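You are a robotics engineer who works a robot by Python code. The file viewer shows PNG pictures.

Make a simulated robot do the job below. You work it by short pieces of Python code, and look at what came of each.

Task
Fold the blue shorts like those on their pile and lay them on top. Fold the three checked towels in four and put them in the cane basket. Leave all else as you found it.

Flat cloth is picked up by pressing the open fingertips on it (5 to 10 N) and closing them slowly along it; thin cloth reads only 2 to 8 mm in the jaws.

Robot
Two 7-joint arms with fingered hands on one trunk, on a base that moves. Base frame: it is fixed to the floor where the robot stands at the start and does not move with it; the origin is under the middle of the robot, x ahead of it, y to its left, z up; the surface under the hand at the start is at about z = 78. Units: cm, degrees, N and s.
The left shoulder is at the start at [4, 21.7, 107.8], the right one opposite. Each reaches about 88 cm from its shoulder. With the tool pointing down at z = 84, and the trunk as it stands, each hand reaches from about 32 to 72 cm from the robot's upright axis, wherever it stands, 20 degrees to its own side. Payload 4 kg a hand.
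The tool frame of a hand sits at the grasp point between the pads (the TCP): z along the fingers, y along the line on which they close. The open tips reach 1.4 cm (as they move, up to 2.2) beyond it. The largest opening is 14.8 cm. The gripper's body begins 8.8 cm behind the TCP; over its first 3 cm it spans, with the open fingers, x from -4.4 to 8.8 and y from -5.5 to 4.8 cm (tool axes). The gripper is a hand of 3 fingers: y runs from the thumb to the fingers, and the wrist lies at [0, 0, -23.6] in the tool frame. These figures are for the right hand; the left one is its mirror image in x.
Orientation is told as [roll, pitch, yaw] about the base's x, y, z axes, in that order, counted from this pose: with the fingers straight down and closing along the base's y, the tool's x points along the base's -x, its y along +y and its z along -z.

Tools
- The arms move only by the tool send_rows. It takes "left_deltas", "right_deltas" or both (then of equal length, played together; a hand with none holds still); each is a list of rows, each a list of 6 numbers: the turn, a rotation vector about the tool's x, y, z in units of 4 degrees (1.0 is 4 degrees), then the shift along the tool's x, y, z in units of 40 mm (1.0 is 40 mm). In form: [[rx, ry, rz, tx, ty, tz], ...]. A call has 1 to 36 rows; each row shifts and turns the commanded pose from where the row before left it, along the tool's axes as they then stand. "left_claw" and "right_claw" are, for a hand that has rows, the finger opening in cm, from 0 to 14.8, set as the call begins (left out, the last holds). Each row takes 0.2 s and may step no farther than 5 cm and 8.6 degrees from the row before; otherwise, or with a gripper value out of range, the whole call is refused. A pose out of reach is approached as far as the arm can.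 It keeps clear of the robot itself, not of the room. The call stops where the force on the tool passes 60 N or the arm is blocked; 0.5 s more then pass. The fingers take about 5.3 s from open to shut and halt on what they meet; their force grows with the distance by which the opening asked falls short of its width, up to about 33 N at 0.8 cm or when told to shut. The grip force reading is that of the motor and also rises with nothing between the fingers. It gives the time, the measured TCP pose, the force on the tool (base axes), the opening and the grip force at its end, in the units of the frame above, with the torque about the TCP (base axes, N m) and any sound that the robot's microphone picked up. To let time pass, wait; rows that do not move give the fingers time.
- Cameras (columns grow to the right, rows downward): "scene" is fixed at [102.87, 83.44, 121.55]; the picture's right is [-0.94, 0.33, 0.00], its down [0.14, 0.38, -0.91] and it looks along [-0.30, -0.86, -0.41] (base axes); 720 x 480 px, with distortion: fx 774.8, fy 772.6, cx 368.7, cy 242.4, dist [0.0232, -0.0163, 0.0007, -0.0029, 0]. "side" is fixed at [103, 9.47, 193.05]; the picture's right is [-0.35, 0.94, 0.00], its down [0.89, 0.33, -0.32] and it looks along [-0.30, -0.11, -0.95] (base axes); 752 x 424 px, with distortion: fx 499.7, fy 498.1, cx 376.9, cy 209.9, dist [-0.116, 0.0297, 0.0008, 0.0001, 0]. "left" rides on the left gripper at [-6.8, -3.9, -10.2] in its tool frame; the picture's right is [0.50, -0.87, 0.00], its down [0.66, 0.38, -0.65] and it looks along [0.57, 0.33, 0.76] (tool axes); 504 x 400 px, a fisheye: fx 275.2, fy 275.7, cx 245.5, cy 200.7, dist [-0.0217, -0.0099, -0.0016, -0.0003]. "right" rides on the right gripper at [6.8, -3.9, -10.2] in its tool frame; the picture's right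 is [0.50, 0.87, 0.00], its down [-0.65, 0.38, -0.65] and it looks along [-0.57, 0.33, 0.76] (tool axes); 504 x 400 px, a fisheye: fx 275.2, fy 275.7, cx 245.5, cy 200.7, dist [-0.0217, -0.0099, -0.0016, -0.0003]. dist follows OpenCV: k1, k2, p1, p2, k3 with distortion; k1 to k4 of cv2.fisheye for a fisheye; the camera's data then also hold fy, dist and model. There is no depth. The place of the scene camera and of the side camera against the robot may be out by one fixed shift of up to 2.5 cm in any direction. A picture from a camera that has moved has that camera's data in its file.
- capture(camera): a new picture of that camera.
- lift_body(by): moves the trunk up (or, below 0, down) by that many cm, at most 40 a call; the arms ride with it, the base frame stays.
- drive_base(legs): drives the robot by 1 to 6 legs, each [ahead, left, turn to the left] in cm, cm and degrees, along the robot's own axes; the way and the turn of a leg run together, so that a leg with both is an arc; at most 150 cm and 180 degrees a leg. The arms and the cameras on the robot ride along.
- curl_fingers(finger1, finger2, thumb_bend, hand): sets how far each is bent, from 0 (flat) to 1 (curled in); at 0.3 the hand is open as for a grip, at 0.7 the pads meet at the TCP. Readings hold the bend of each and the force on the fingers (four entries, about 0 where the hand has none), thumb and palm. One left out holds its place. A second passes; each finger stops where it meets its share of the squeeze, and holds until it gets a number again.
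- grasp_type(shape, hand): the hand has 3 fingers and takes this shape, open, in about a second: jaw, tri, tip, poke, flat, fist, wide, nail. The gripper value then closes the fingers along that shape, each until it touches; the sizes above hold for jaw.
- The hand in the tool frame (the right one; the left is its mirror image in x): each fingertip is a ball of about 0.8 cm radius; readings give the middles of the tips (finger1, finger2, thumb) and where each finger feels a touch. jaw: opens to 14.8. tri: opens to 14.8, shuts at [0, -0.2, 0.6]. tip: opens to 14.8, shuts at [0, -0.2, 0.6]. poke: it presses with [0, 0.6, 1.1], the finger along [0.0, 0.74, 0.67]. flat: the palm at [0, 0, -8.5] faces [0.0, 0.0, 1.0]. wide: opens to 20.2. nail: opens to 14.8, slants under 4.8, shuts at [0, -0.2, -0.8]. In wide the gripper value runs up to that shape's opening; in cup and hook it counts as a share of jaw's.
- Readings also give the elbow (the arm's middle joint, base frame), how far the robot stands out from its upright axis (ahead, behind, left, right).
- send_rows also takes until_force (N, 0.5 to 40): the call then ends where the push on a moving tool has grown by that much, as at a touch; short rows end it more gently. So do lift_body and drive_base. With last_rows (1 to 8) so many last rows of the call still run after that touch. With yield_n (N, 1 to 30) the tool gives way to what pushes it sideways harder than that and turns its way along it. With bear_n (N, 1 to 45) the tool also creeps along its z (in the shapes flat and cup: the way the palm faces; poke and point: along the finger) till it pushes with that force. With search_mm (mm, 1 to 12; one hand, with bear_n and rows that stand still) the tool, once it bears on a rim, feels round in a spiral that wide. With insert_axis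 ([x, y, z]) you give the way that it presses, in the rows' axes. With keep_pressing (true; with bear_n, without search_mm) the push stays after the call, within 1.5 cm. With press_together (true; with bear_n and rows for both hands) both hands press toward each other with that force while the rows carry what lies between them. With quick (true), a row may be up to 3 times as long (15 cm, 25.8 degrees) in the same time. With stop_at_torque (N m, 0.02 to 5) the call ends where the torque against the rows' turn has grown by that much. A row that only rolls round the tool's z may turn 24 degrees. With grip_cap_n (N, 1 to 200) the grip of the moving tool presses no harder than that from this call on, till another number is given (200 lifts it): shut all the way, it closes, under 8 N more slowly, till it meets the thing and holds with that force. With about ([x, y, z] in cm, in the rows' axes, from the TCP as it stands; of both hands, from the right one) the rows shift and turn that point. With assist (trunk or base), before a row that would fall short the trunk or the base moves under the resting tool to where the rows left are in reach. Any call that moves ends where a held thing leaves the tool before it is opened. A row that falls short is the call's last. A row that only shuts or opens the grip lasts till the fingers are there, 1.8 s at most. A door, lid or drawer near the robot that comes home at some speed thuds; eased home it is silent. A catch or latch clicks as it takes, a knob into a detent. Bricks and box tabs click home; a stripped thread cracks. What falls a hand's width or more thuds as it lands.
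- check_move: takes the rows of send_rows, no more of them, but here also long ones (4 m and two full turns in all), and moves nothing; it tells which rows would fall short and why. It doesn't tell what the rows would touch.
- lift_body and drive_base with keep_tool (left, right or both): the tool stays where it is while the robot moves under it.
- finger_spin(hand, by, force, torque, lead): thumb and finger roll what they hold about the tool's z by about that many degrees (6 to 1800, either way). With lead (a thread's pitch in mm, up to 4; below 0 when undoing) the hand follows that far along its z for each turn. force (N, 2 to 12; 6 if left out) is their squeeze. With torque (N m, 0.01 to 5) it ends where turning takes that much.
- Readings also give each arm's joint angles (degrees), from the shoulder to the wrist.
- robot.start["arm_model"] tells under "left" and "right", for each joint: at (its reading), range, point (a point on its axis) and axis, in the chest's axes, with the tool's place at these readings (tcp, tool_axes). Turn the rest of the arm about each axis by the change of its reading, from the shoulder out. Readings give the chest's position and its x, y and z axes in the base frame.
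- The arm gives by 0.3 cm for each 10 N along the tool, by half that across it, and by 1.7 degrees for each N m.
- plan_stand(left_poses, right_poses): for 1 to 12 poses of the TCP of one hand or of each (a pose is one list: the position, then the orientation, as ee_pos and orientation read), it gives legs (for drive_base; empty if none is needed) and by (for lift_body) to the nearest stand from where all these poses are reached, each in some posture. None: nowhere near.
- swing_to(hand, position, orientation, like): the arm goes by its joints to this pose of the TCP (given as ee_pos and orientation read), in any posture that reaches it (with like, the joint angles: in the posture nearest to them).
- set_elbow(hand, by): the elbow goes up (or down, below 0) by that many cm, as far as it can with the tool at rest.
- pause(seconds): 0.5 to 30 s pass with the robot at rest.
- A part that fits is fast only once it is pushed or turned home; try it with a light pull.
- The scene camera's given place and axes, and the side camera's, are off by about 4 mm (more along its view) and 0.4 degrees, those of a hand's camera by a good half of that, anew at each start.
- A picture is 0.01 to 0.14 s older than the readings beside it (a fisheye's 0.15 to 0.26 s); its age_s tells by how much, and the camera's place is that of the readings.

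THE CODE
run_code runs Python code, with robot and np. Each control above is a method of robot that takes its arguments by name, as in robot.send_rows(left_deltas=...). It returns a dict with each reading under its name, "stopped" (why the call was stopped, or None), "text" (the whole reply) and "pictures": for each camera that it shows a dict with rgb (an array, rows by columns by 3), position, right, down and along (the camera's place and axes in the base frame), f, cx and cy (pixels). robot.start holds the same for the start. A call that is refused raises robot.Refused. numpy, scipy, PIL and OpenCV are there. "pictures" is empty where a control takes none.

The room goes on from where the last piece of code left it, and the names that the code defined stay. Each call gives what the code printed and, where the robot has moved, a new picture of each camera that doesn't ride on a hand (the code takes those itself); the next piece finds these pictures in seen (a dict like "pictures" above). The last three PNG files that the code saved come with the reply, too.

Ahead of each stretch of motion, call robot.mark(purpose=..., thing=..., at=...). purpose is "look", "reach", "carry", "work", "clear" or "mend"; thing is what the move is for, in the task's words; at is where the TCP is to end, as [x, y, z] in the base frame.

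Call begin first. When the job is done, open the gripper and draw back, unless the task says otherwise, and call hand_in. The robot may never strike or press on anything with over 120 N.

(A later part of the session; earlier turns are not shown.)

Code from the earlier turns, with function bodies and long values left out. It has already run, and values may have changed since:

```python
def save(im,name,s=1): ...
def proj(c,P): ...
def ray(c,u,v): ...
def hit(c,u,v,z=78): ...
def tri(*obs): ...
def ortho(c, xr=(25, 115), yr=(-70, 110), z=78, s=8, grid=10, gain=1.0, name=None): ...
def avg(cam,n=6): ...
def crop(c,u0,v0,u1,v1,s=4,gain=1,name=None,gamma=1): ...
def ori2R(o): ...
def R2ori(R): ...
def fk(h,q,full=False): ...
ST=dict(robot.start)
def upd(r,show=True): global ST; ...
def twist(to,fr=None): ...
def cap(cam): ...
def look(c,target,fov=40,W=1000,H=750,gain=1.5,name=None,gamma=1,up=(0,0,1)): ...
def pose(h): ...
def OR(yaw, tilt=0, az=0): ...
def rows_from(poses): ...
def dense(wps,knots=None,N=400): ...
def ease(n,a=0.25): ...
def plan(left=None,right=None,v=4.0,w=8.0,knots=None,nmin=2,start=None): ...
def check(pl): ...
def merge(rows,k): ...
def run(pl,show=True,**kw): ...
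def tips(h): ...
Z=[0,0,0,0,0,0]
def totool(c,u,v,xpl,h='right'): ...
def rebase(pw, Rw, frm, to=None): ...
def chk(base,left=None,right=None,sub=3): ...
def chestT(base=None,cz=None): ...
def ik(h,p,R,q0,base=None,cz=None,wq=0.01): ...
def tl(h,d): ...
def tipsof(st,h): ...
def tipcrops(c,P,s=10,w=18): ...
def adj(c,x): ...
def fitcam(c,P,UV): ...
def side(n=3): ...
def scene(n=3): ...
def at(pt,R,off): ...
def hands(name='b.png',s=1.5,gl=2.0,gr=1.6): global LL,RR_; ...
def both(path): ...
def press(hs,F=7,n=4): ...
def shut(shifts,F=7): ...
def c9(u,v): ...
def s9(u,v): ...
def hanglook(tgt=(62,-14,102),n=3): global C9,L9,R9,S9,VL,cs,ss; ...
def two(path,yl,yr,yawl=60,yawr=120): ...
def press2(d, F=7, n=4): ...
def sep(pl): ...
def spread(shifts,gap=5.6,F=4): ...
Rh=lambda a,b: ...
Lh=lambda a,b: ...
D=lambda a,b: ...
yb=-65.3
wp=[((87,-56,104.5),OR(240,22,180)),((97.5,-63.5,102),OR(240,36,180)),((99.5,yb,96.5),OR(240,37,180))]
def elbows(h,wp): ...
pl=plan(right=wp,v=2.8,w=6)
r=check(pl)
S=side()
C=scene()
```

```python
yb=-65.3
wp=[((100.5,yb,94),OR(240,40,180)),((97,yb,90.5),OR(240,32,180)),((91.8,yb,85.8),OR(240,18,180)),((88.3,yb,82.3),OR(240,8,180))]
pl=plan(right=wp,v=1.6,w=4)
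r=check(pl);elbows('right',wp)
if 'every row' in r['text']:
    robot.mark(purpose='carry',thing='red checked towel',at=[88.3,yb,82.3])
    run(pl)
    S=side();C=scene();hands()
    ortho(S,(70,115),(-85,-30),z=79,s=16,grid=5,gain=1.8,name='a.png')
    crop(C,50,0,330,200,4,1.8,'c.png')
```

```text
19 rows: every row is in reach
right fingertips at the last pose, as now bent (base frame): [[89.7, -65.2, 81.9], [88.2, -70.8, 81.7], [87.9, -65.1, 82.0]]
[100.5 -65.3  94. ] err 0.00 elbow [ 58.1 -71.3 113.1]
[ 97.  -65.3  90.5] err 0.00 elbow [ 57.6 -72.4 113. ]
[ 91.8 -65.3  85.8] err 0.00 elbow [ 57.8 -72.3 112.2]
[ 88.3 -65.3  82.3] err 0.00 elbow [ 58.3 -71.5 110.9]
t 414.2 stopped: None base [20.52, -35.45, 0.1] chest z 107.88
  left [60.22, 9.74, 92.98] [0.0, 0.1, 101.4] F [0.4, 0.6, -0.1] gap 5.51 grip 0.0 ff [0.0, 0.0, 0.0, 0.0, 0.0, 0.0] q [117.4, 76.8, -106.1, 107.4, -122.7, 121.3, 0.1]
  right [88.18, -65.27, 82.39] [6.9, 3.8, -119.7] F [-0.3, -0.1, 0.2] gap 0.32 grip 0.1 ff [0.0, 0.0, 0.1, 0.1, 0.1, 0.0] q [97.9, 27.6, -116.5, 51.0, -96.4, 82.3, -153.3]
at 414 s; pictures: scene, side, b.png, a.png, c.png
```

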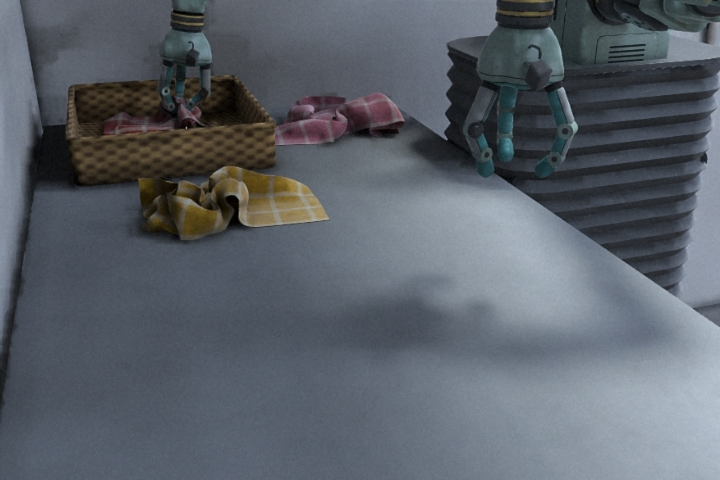

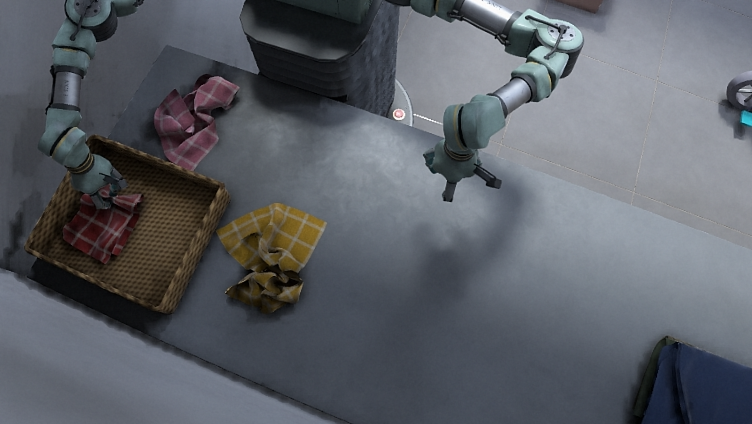

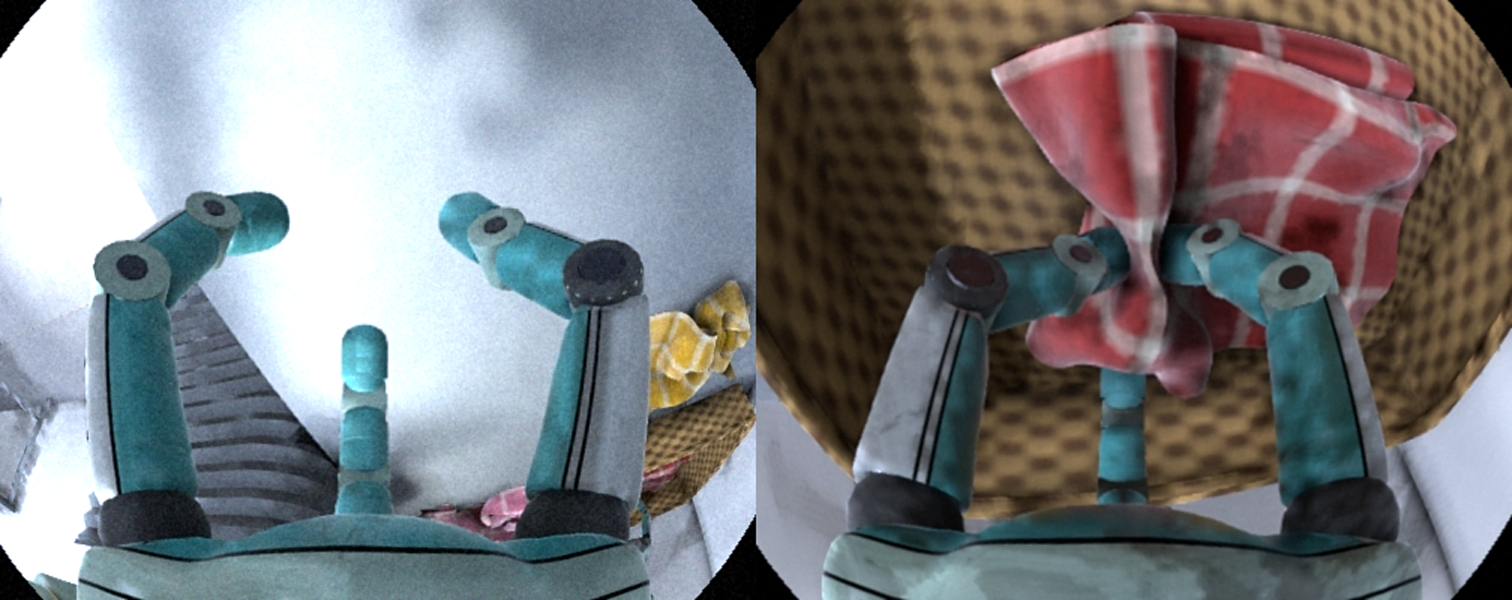

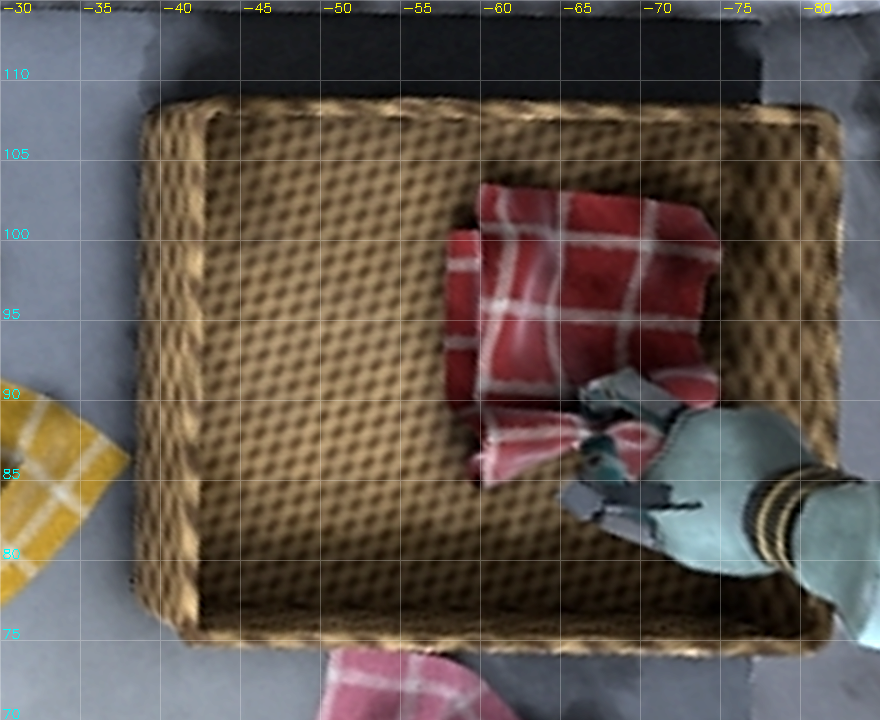

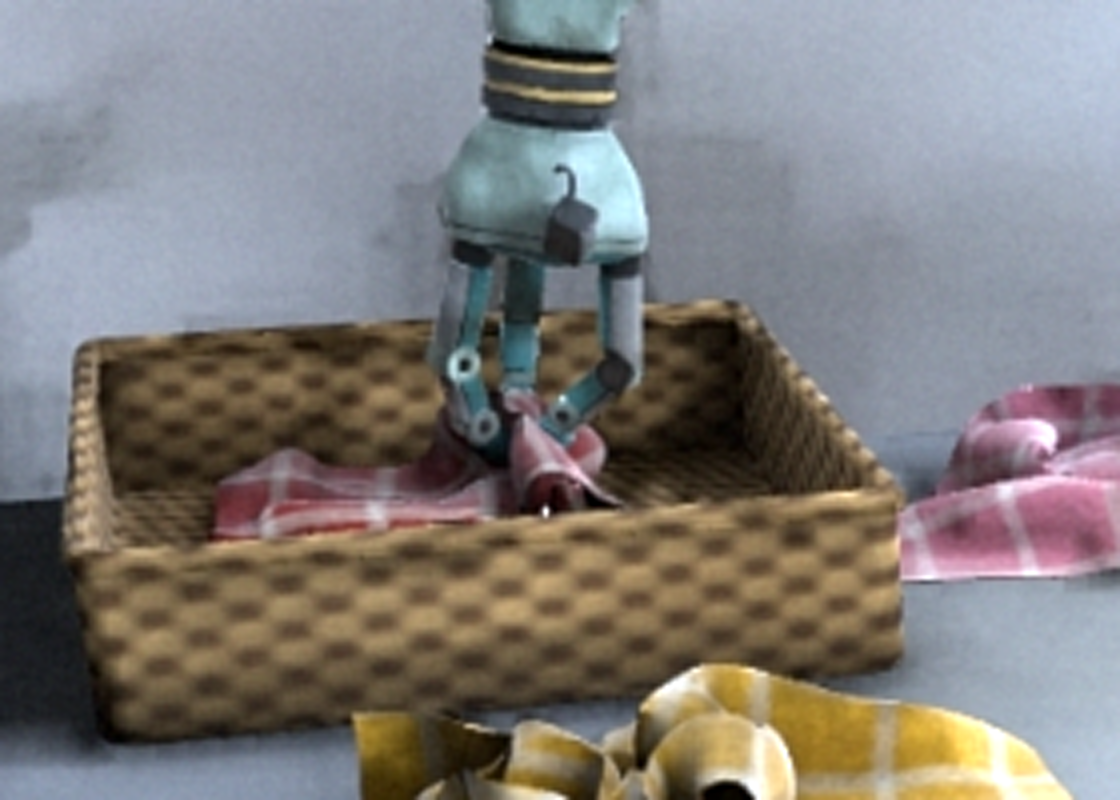

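```python
wp=[((87.6,-64.6,81.0),OR(240,6,90))]
pl=plan(right=wp,v=1.0,w=4)
r=check(pl)
if 'every row' in r['text']:
    robot.mark(purpose='carry',thing='red checked towel',at=[87.6,-64.6,80.6])
    run(pl)
    r=upd(robot.send_rows(right_deltas=[Z]*3,bear_n=3,keep_pressing=True))
    hands();print(tips('right'))
```

```text
3 rows: every row is in reach
right fingertips at the last pose, as now bent (base frame): [[89.0, -64.5, 80.4], [87.6, -70.1, 80.9], [87.3, -64.5, 80.6]]
t 415.5 stopped: None base [20.52, -35.45, 0.1] chest z 107.88
  left [60.2, 9.73, 92.99] [-0.1, 0.1, 101.4] F [0.4, 0.5, 0.0] gap 5.51 grip 0.2 ff [0.0, 0.0, 0.0, 0.0, 0.0, 0.0] q [117.4, 76.7, -106.1, 107.5, -122.7, 121.4, 0.2]
  right [87.64, -64.58, 81.09] [2.8, -5.2, -120.2] F [0.2, 0.5, 3.5] gap 0.32 grip 0.1 ff [0.1, 0.0, 0.0, 0.1, 0.0, 0.0] q [94.9, 17.4, -121.6, 34.5, -96.1, 94.3, -164.4]
t 416.4 stopped: None base [20.52, -35.45, 0.1] chest z 107.88
  left [60.21, 9.75, 92.98] [0.0, 0.1, 101.4] F [0.3, 0.5, -0.2] gap 5.51 grip 0.2 ff [0.0, 0.0, 0.0, 0.0, 0.0, 0.1] q [117.4, 76.7, -106.1, 107.4, -122.7, 121.3, 0.2]
  right [87.62, -64.59, 81.08] [2.8, -5.3, -120.2] F [0.2, 0.9, 3.7] gap 0.32 grip 0.1 ff [0.1, 0.0, 0.0, 0.0, 0.1, 0.0] q [94.9, 17.4, -121.6, 34.4, -96.1, 94.4, -164.5]
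[[ 88.95 -64.42  80.57]
 [ 87.59 -70.03  81.03]
 [ 87.2  -64.31  80.75]]
at 416 s; pictures: scene, side, b.png
```

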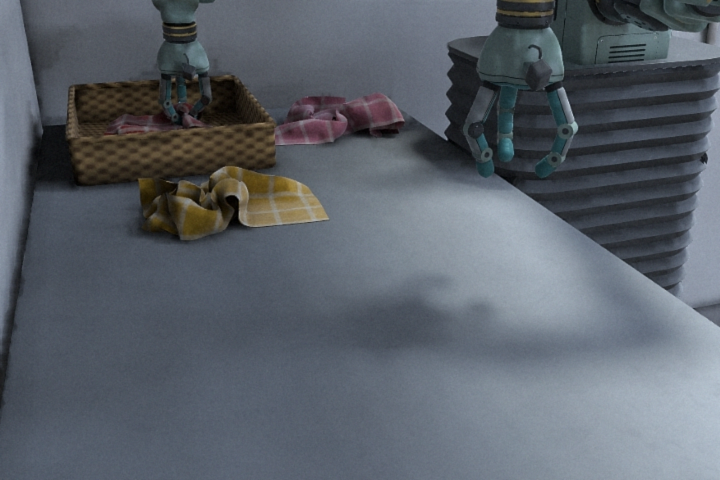

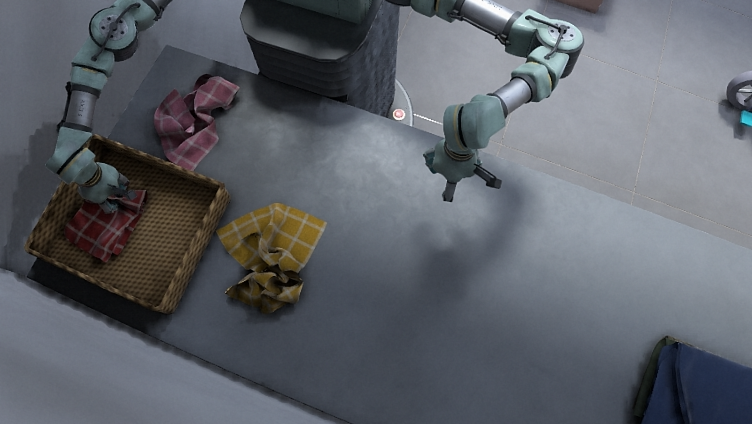

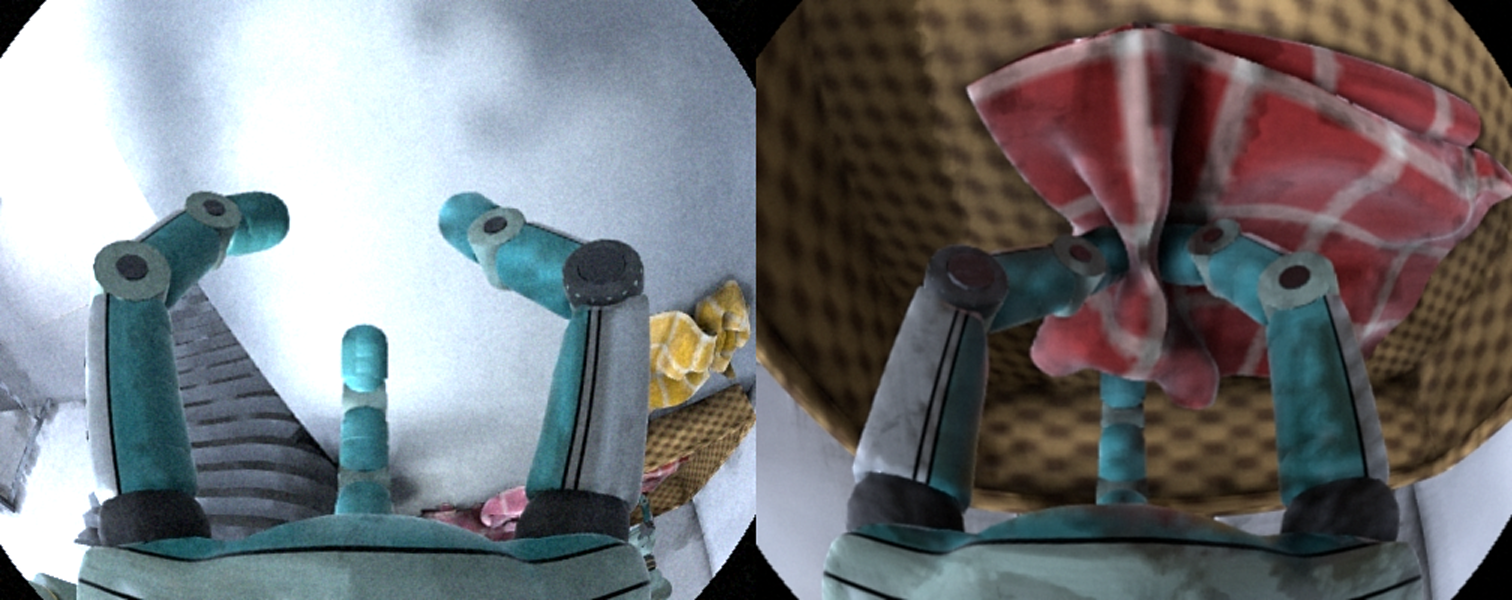

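```python
r=robot.check_move(right_deltas=[tl('right',(-2.5,0,0))]);print(r['text'])
robot.mark(purpose='clear',thing='red checked towel',at=[85.1,-64.6,80.8])
spread({'right':(-2.5,0,0)},gap=6.4,F=3)
hands();print(tips('right'),ST['right_bend'])
```

```text
every row is in reach
right fingertips at the last pose, as now bent (base frame): [[86.5, -64.5, 80.5], [85.1, -70.1, 81.0], [84.7, -64.4, 80.7]]
t 419.4 stopped: None base [20.52, -35.45, 0.1] chest z 107.88
  left [60.21, 9.75, 92.99] [-0.1, 0.1, 101.4] F [0.4, 0.4, -0.5] gap 5.51 grip 0.0 ff [0.0, 0.1, 0.0, 0.0, 0.0, 0.0] q [117.4, 76.7, -106.1, 107.4, -122.7, 121.3, 0.1]
  right [85.13, -64.6, 80.43] [3.0, -5.0, -120.2] F [1.0, 0.4, 2.8] gap 6.37 grip 0.1 ff [0.0, 0.1, 0.0, 0.1, 0.1, 0.0] q [97.7, 24.1, -121.2, 51.3, -98.2, 89.5, -152.9]
[[ 88.62 -62.68  79.65]
 [ 85.15 -68.67  80.34]
 [ 81.71 -62.68  79.63]] [0.52, 0.53, 0.53]
at 419 s; pictures: scene, side, b.png
```

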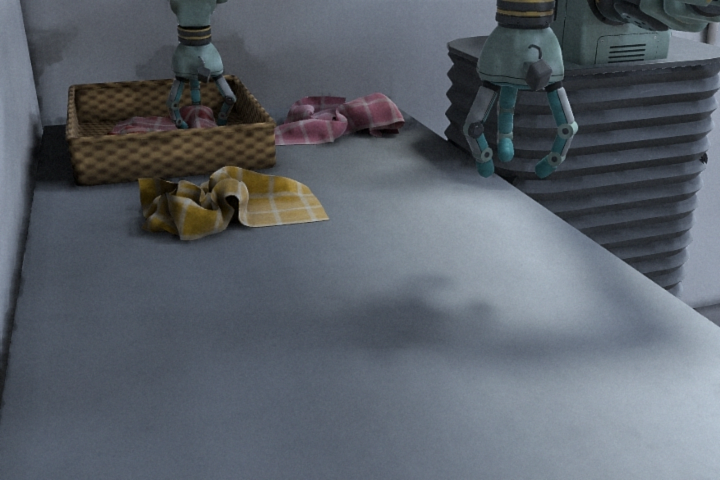

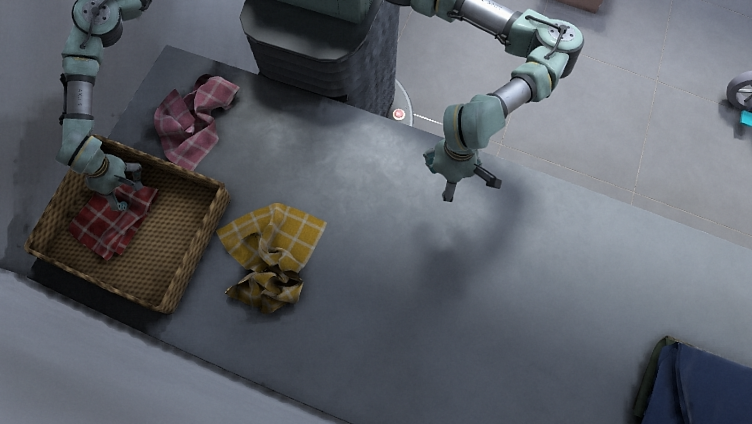

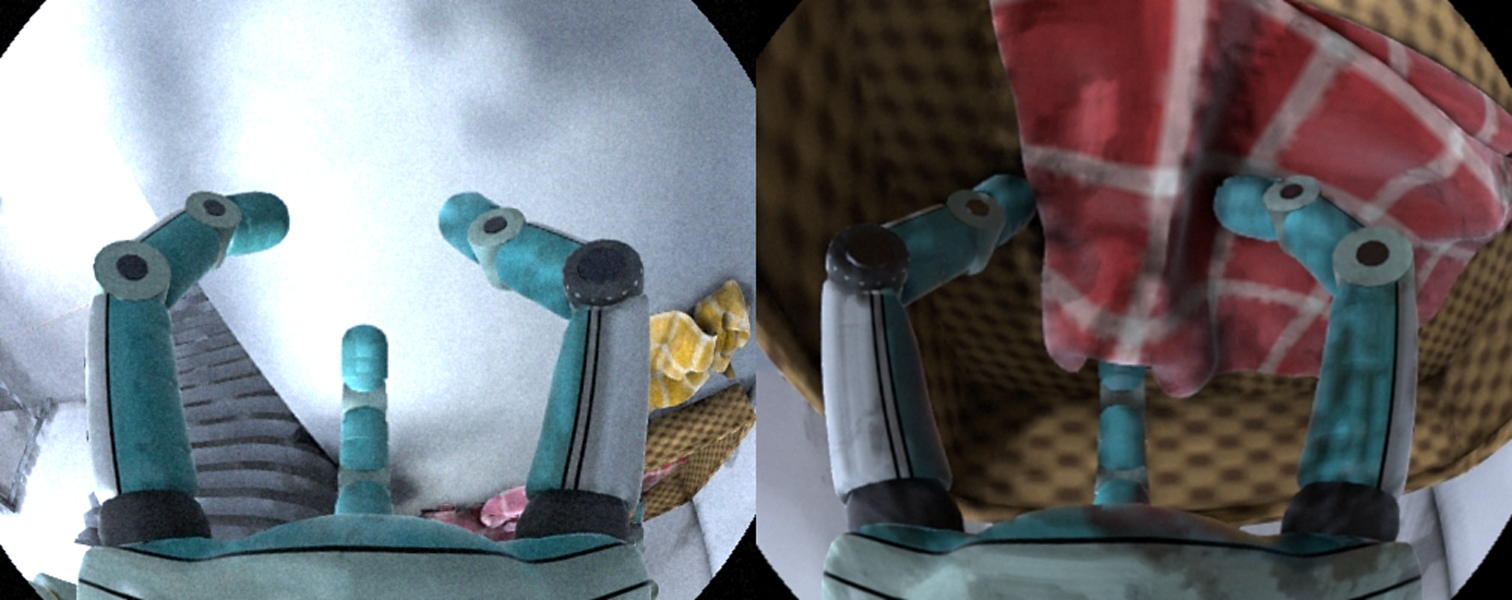

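```python
S=side(4);C=scene(4);R1=avg('right',3)
ortho(S,(72,110),(-82,-48),z=79.3,s=22,grid=5,gain=2.0,name='a.png')
crop(C,90,60,260,160,7,2.0,'c.png')
save(np.clip(255*(R1['rgb']*2.2/255)**0.9,0,255).astype(np.uint8),'b.png',2.2)
```

```text
at 419 s; pictures: a.png, c.png, b.png
```

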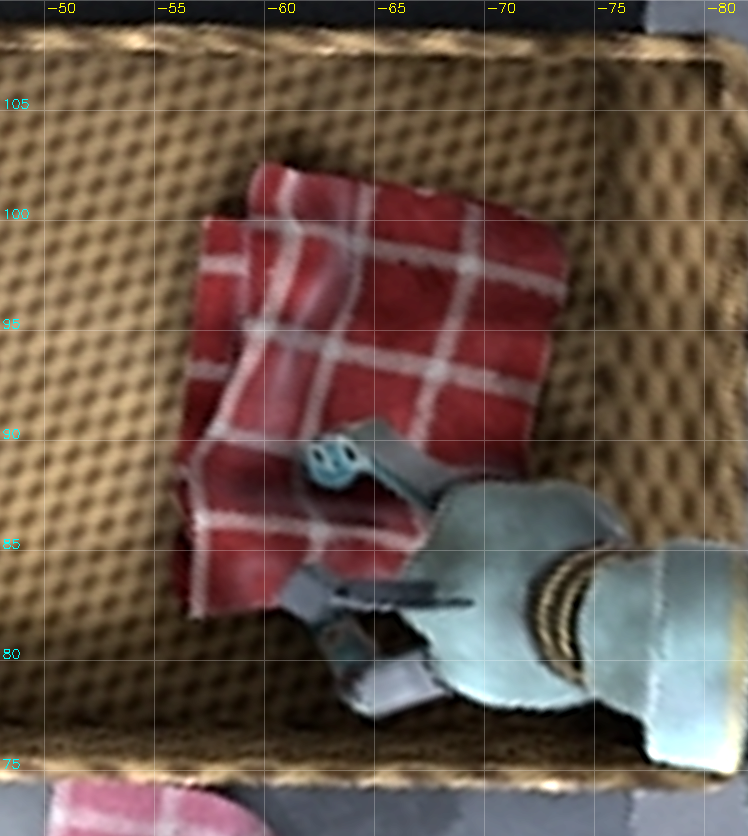

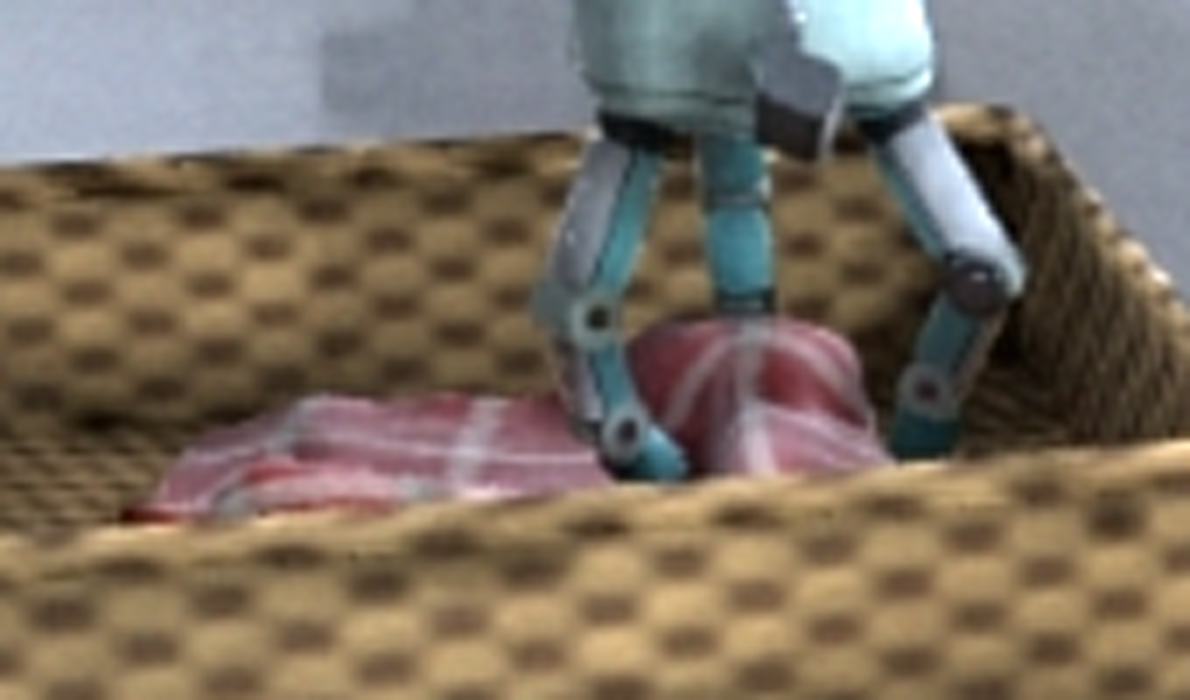

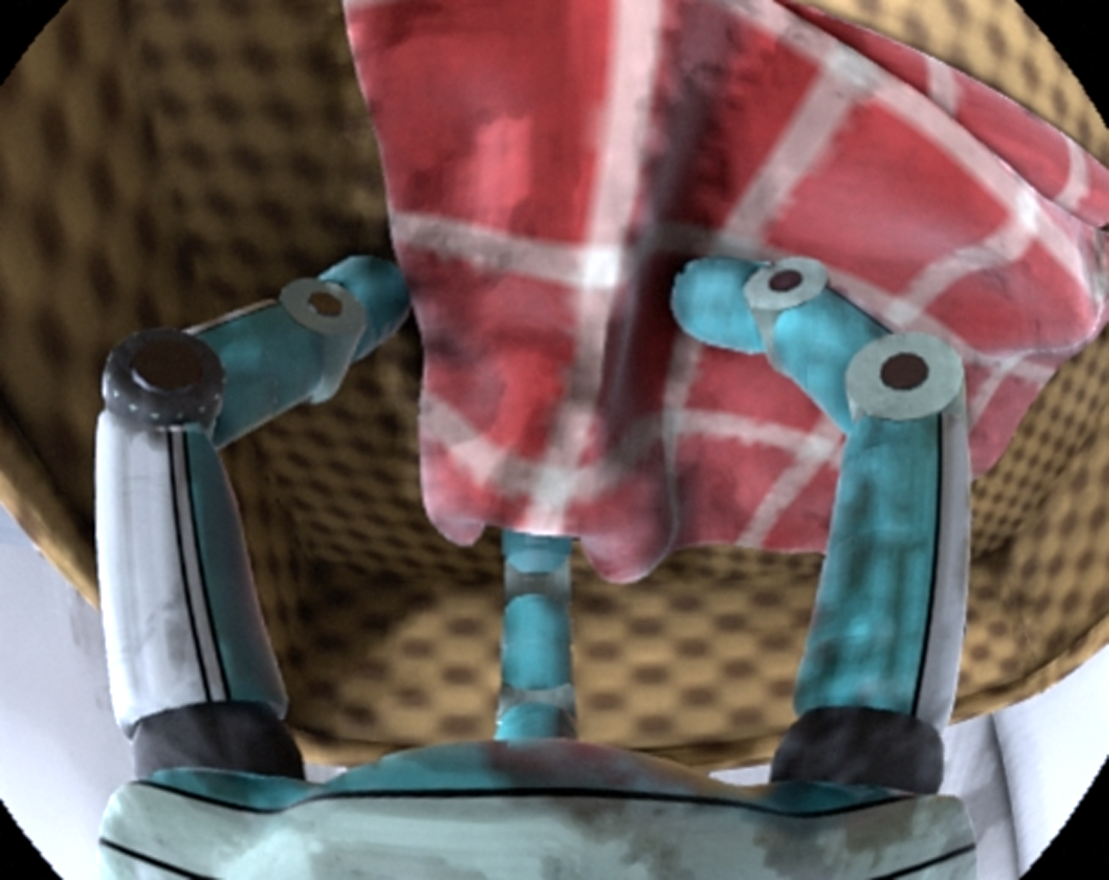

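```python
robot.mark(purpose='clear',thing='red checked towel',at=[85.1,-64.6,80.4])
upd(robot.curl_fingers(finger2=0.38,hand='right'));print(tips('right'))
S=side(3);C=scene(3);R1=avg('right',2)
ortho(S,(72,110),(-82,-48),z=79.3,s=22,grid=5,gain=2.0,name='a.png')
crop(C,90,60,260,160,7,2.0,'c.png')
save(np.clip(255*(R1['rgb']*2.2/255)**0.9,0,255).astype(np.uint8),'b.png',2.2)
```

```text
t 420.3 stopped: None base [20.52, -35.45, 0.1] chest z 107.88
  left [60.21, 9.75, 92.98] [0.0, 0.1, 101.4] F [0.5, 0.7, -0.2] gap 5.51 grip 0.1 ff [0.0, 0.1, 0.0, 0.0, 0.0, 0.0] q [117.4, 76.7, -106.1, 107.4, -122.7, 121.3, 0.1]
  right [85.13, -64.59, 80.42] [3.0, -5.0, -120.2] F [1.0, 0.4, 2.7] gap 5.44 grip 0.0 ff [0.0, 0.1, 0.0, 0.1, 0.1, 0.1] q [97.7, 24.1, -121.2, 51.4, -98.2, 89.5, -152.9]
[[ 88.62 -62.67  79.64]
 [ 85.11 -71.24  80.49]
 [ 81.71 -62.67  79.62]]
at 420 s; pictures: scene, side, a.png, c.png, b.png
```

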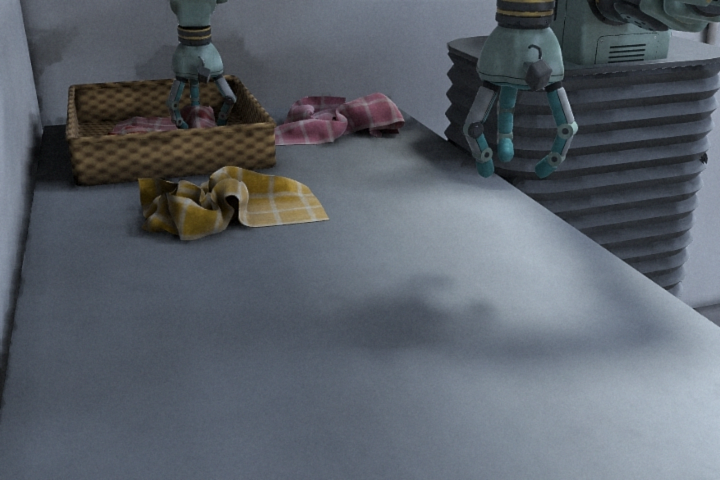

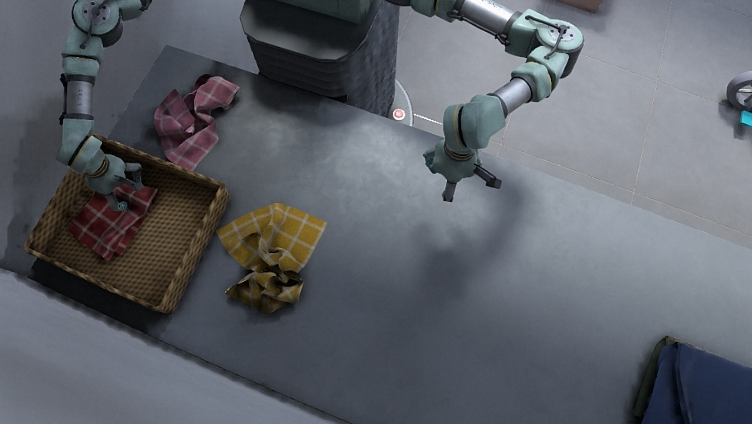

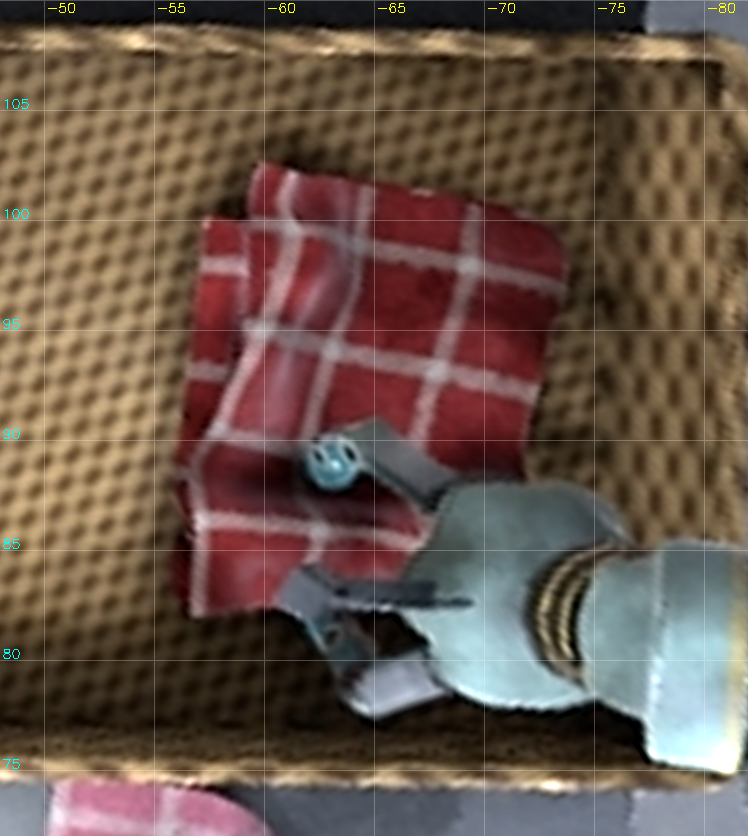

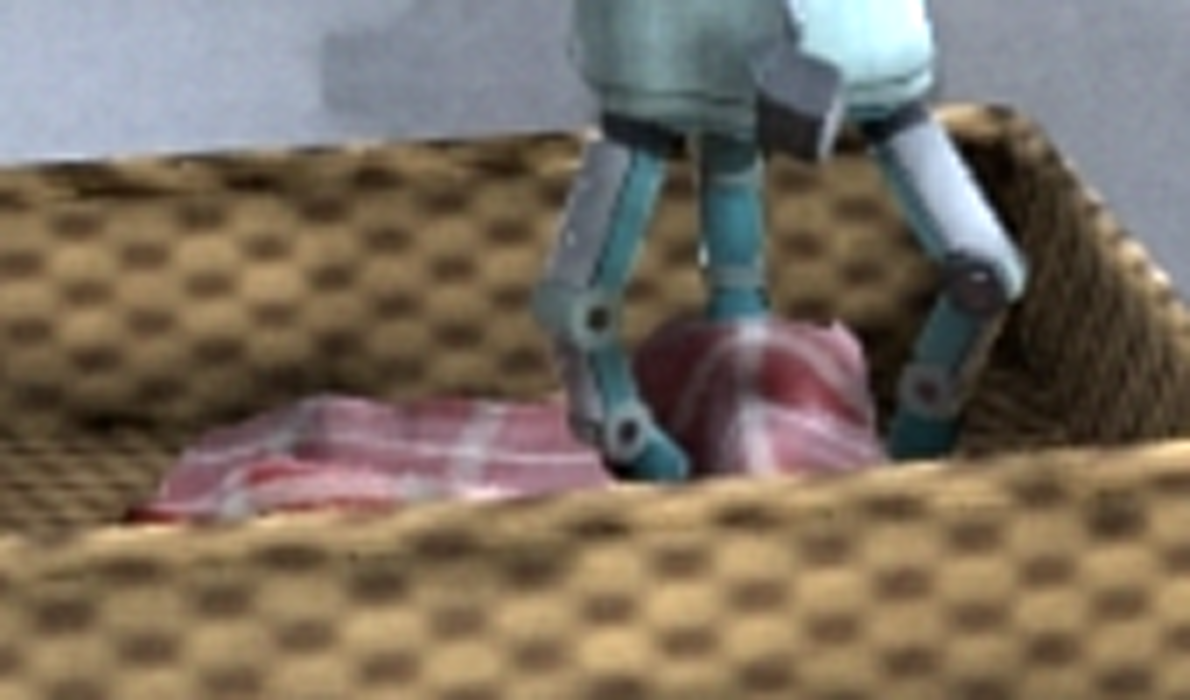

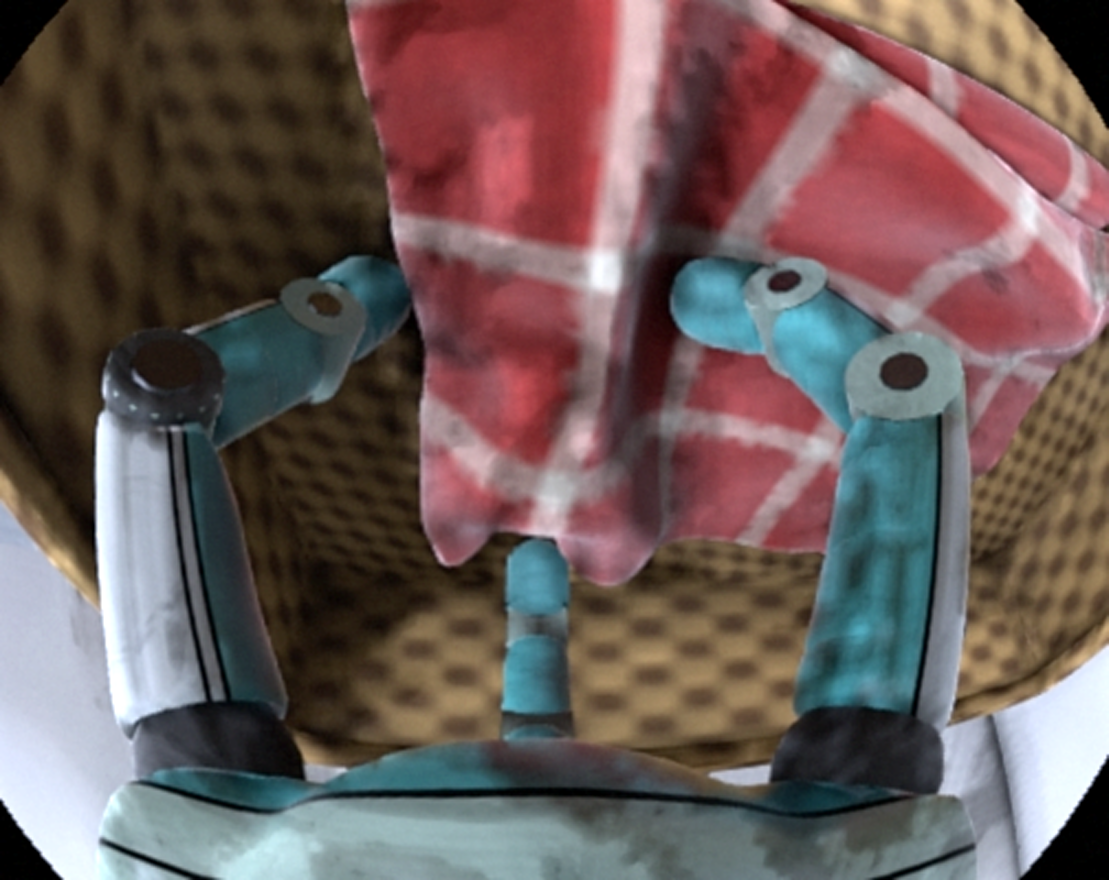

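```python
rr=lambda a,b:(R1,(a+.5)/2.2-.5,(b+.5)/2.2-.5)
cc=lambda a,b:(C,90+(a+.5)/7-.5,60+(b+.5)/7-.5)
for n,a,b in[('corner',(450,562),(838,324)),('stripe end',(548,530),(755,320)),('lobe',(610,583),(665,330)),('cross',(553,490),(750,343)),('cross2',(600,268),(745,425))]:
    print(n,tri(rr(*a),cc(*b)))
for n,a in[('edge at thumb',(400,230)),('edge',(420,400)),('body edge',(680,540)),('body edge2',(820,550)),('cross body',(672,420)),('cross body',(695,240))]:
    print(n,hit(*rr(*a),79.5).round(1),hit(*rr(*a),80.5).round(1))
```

```text
corner (array([ 82.92, -67.54,  82.42]), [0.09300635077278104, 0.09300635077275028])
stripe end (array([ 85.32, -64.99,  83.32]), [0.08020519454607467, 0.0802051945460884])
lobe (array([ 87.11, -69.6 ,  81.97]), [0.2509888973411083, 0.25098889734115776])
cross (array([ 85.49, -64.48,  82.81]), [0.16132793687523425, 0.1613279368752242])
cross2 (array([ 86.25, -60.56,  81.59]), [0.20831751254798078, 0.20831751254799483])
edge at thumb [ 82.5 -60.8  79.5] [ 82.7 -60.3  80.5]
edge [ 82.3 -65.2  79.5] [ 82.6 -64.3  80.5]
body edge [ 89.4 -71.   79.5] [ 89.  -69.6  80.5]
body edge2 [ 94.7 -72.1  79.5] [ 93.7 -70.5  80.5]
cross body [ 88.3 -65.9  79.5] [ 88.  -64.9  80.5]
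cross body [ 88.1 -61.   79.5] [ 87.8 -60.5  80.5]
at 420 s; pictures: none, as the robot has not moved
```

```python
wp=[((85.3,-64.4,85),OR(238,4,90)),((86,-63.5,89),OR(200,0,0)),((86.3,-63,90),OR(130,0,0)),((86.3,-63,87.5),OR(60,4,270))]
pl=plan(right=wp,v=2.0,w=8.5,knots=[0,0.14,0.34,0.66,1])
r=check(pl);elbows('right',wp)
if 'every row' in r['text']:
    robot.mark(purpose='mend',thing='red checked towel',at=[86.3,-63,87.5])
    run(pl)
    S=side(3);C=scene(3);R1=avg('right',3)
    ortho(S,(72,110),(-82,-48),z=79.3,s=22,grid=5,gain=2.0,name='a.png')
    crop(C,90,60,260,160,7,2.0,'c.png')
    save(np.clip(255*(R1['rgb']*2.2/255)**0.9,0,255).astype(np.uint8),'b.png',2.2)
```

```text
32 rows: every row is in reach
right fingertips at the last pose, as now bent (base frame): [[82.8, -65.0, 86.6], [86.4, -56.3, 87.2], [89.8, -65.0, 86.6]]
[ 85.3 -64.4  85. ] err 0.00 elbow [ 58.7 -69.7 113.3]
[ 86.  -63.5  89. ] err 0.00 elbow [ 58.7 -69.  114.7]
[ 86.3 -63.   90. ] err 0.01 elbow [ 58.9 -68.3 114.9]
[ 86.3 -63.   87.5] err 0.01 elbow [ 58.8 -69.4 113. ]
t 421.4 stopped: stopped in row 4 (right hand): the held thing left the tool; the commanded pose is now the measured one base [20.52, -35.45, 0.1] chest z 107.88
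  left [60.21, 9.74, 92.99] [-0.1, 0.1, 101.4] F [0.6, 0.2, -0.7] gap 5.51 grip 0.0 ff [0.0, 0.0, 0.0, 0.0, 0.0, 0.1] q [117.4, 76.8, -106.1, 107.4, -122.7, 121.3, 0.1]
  right [85.16, -64.62, 82.08] [2.7, -4.7, -120.7] F [-1.4, 0.3, -0.6] gap 5.27 grip 0.0 ff [0.0, 0.0, 0.0, 0.1, 0.1, 0.0] q [99.3, 24.2, -121.3, 51.3, -97.8, 91.3, -153.8]
at 421 s; pictures: scene, side, a.png, c.png, b.png
```

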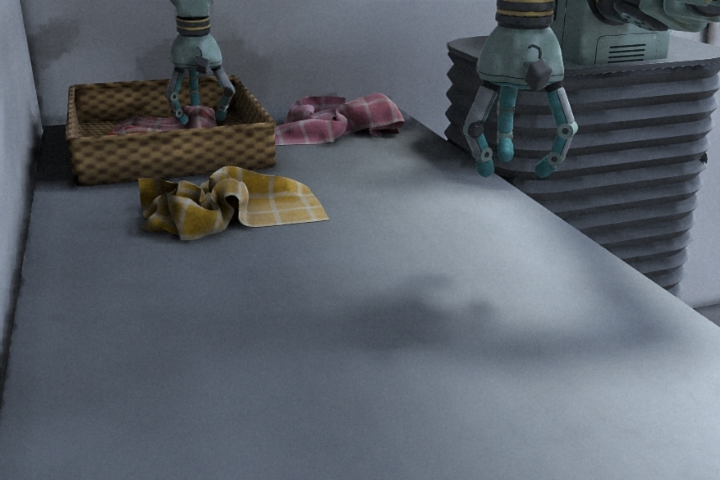

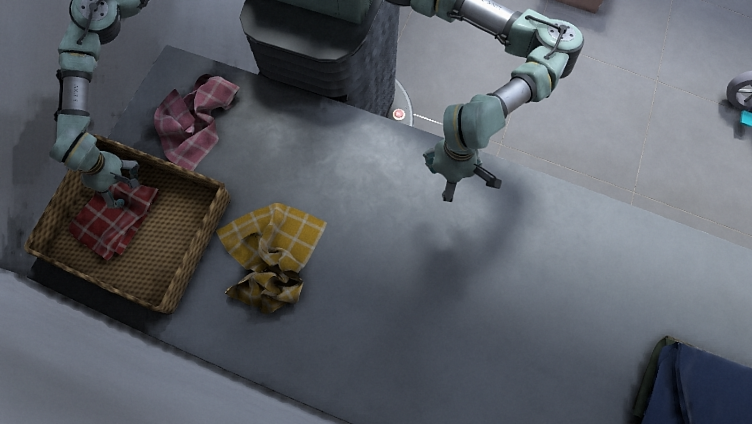

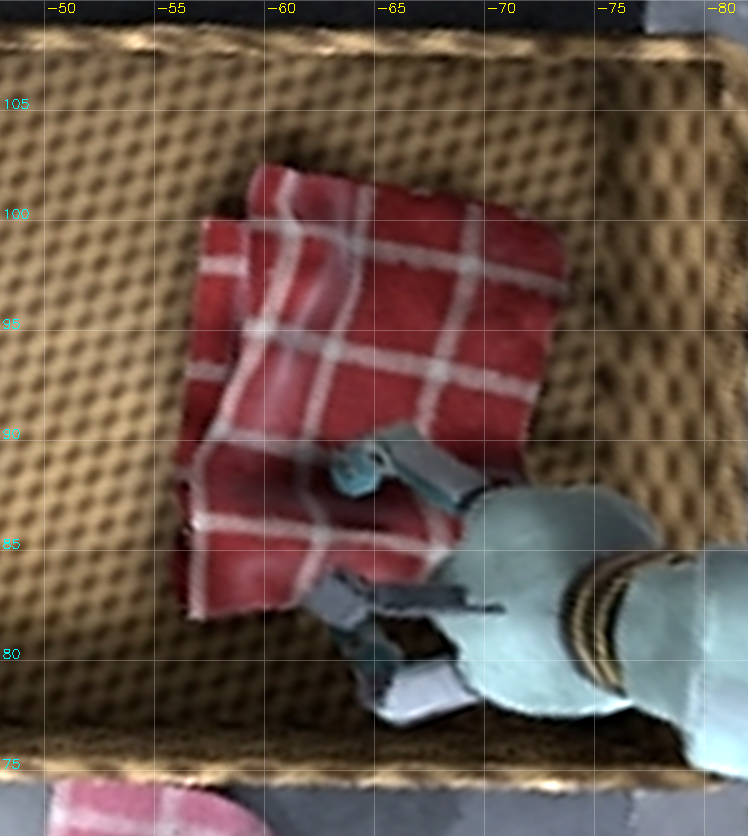

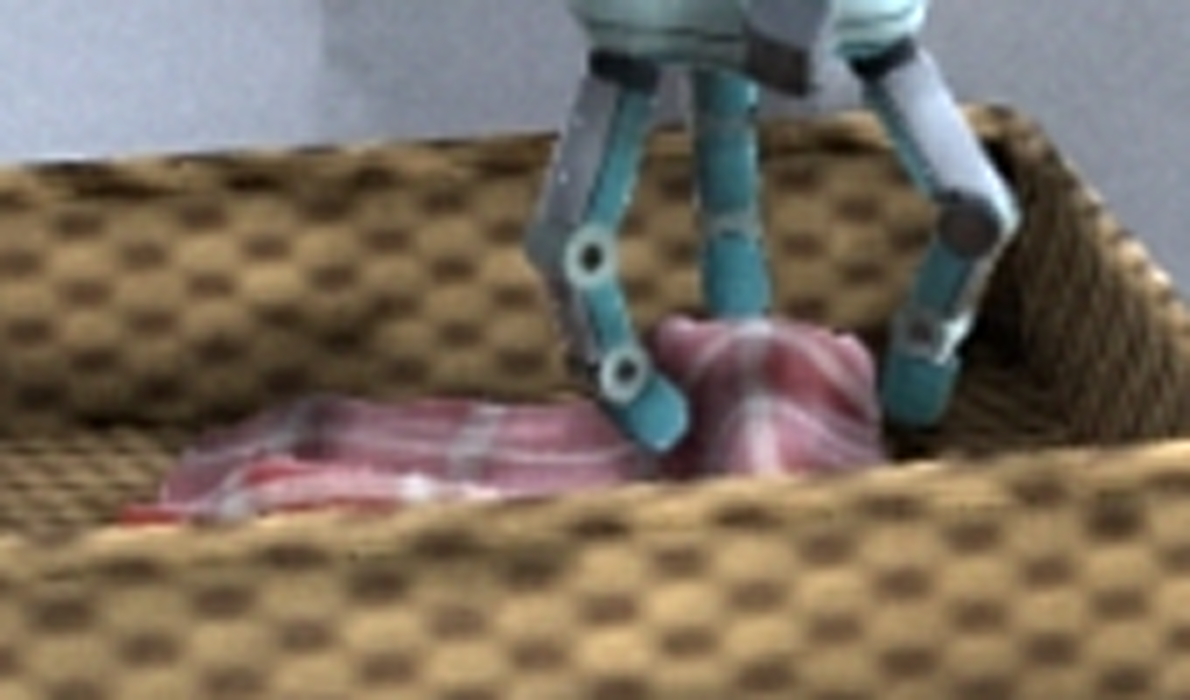

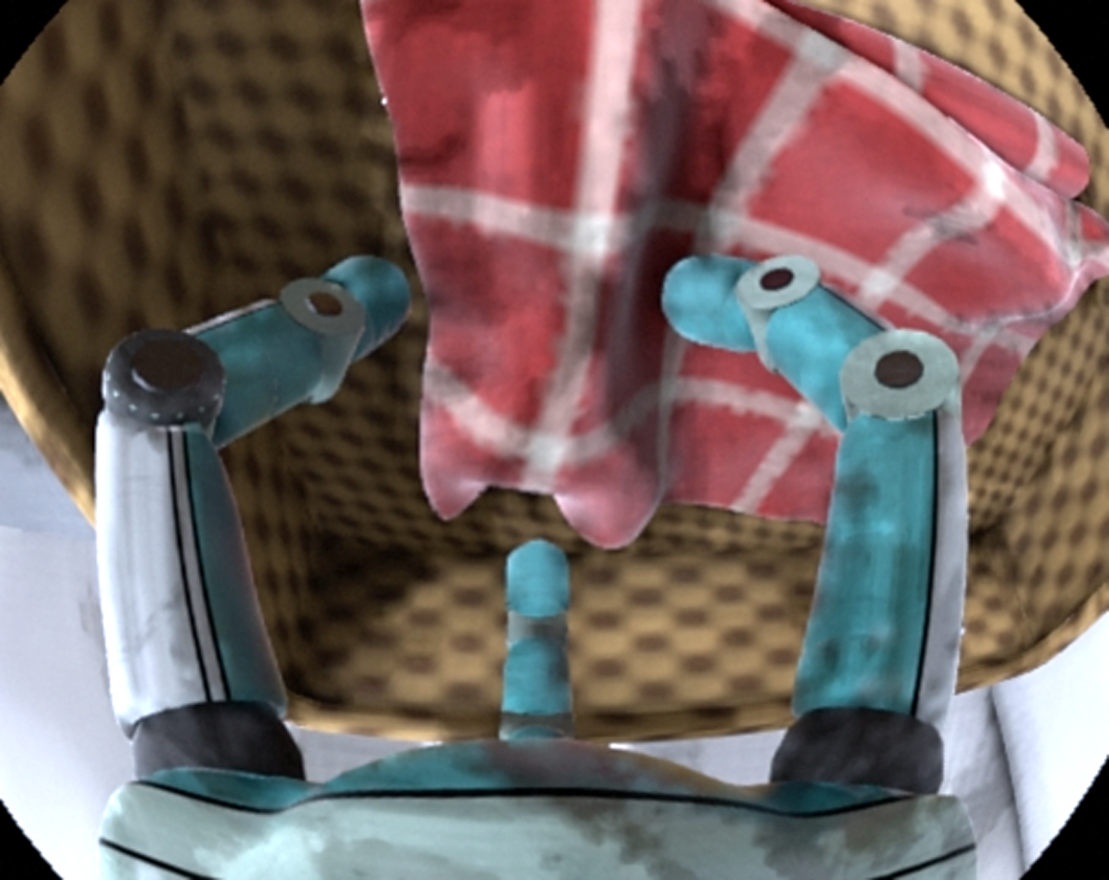

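```python
wp=[((85.4,-64.3,85.5),OR(236,4,90)),((86,-63.5,89),OR(200,0,0)),((86.3,-63,90),OR(130,0,0)),((86.3,-63,87.5),OR(60,4,270))]
pl=plan(right=wp,v=2.0,w=8.5,knots=[0,0.11,0.32,0.65,1])
r=check(pl)
if 'every row' in r['text']:
    robot.mark(purpose='mend',thing='red checked towel',at=[86.3,-63,87.5])
    run(pl)
    S=side(3);C=scene(3);R1=avg('right',3)
    ortho(S,(72,110),(-82,-48),z=79.3,s=22,grid=5,gain=2.0,name='a.png')
    crop(C,90,60,260,160,7,2.0,'c.png')
    save(np.clip(255*(R1['rgb']*2.2/255)**0.9,0,255).astype(np.uint8),'b.png',2.2)
```

```text
31 rows: every row is in reach
right fingertips at the last pose, as now bent (base frame): [[83.0, -65.0, 86.7], [86.4, -56.4, 87.4], [89.8, -65.0, 86.7]]
t 427.9 stopped: None base [20.52, -35.45, 0.1] chest z 107.88
  left [60.22, 9.74, 92.98] [0.0, 0.1, 101.4] F [0.6, 0.8, -0.6] gap 5.51 grip 0.1 ff [0.0, 0.0, 0.0, 0.0, 0.1, 0.1] q [117.4, 76.8, -106.1, 107.4, -122.7, 121.3, 0.1]
  right [86.3, -63.02, 87.5] [1.8, -3.4, 60.3] F [-0.5, 0.5, 1.1] gap 5.27 grip 0.1 ff [0.0, 0.0, 0.1, 0.0, 0.1, 0.0] q [100.8, 24.4, -114.2, 43.8, -95.6, 99.1, 15.1]
at 428 s; pictures: scene, side, a.png, c.png, b.png
```

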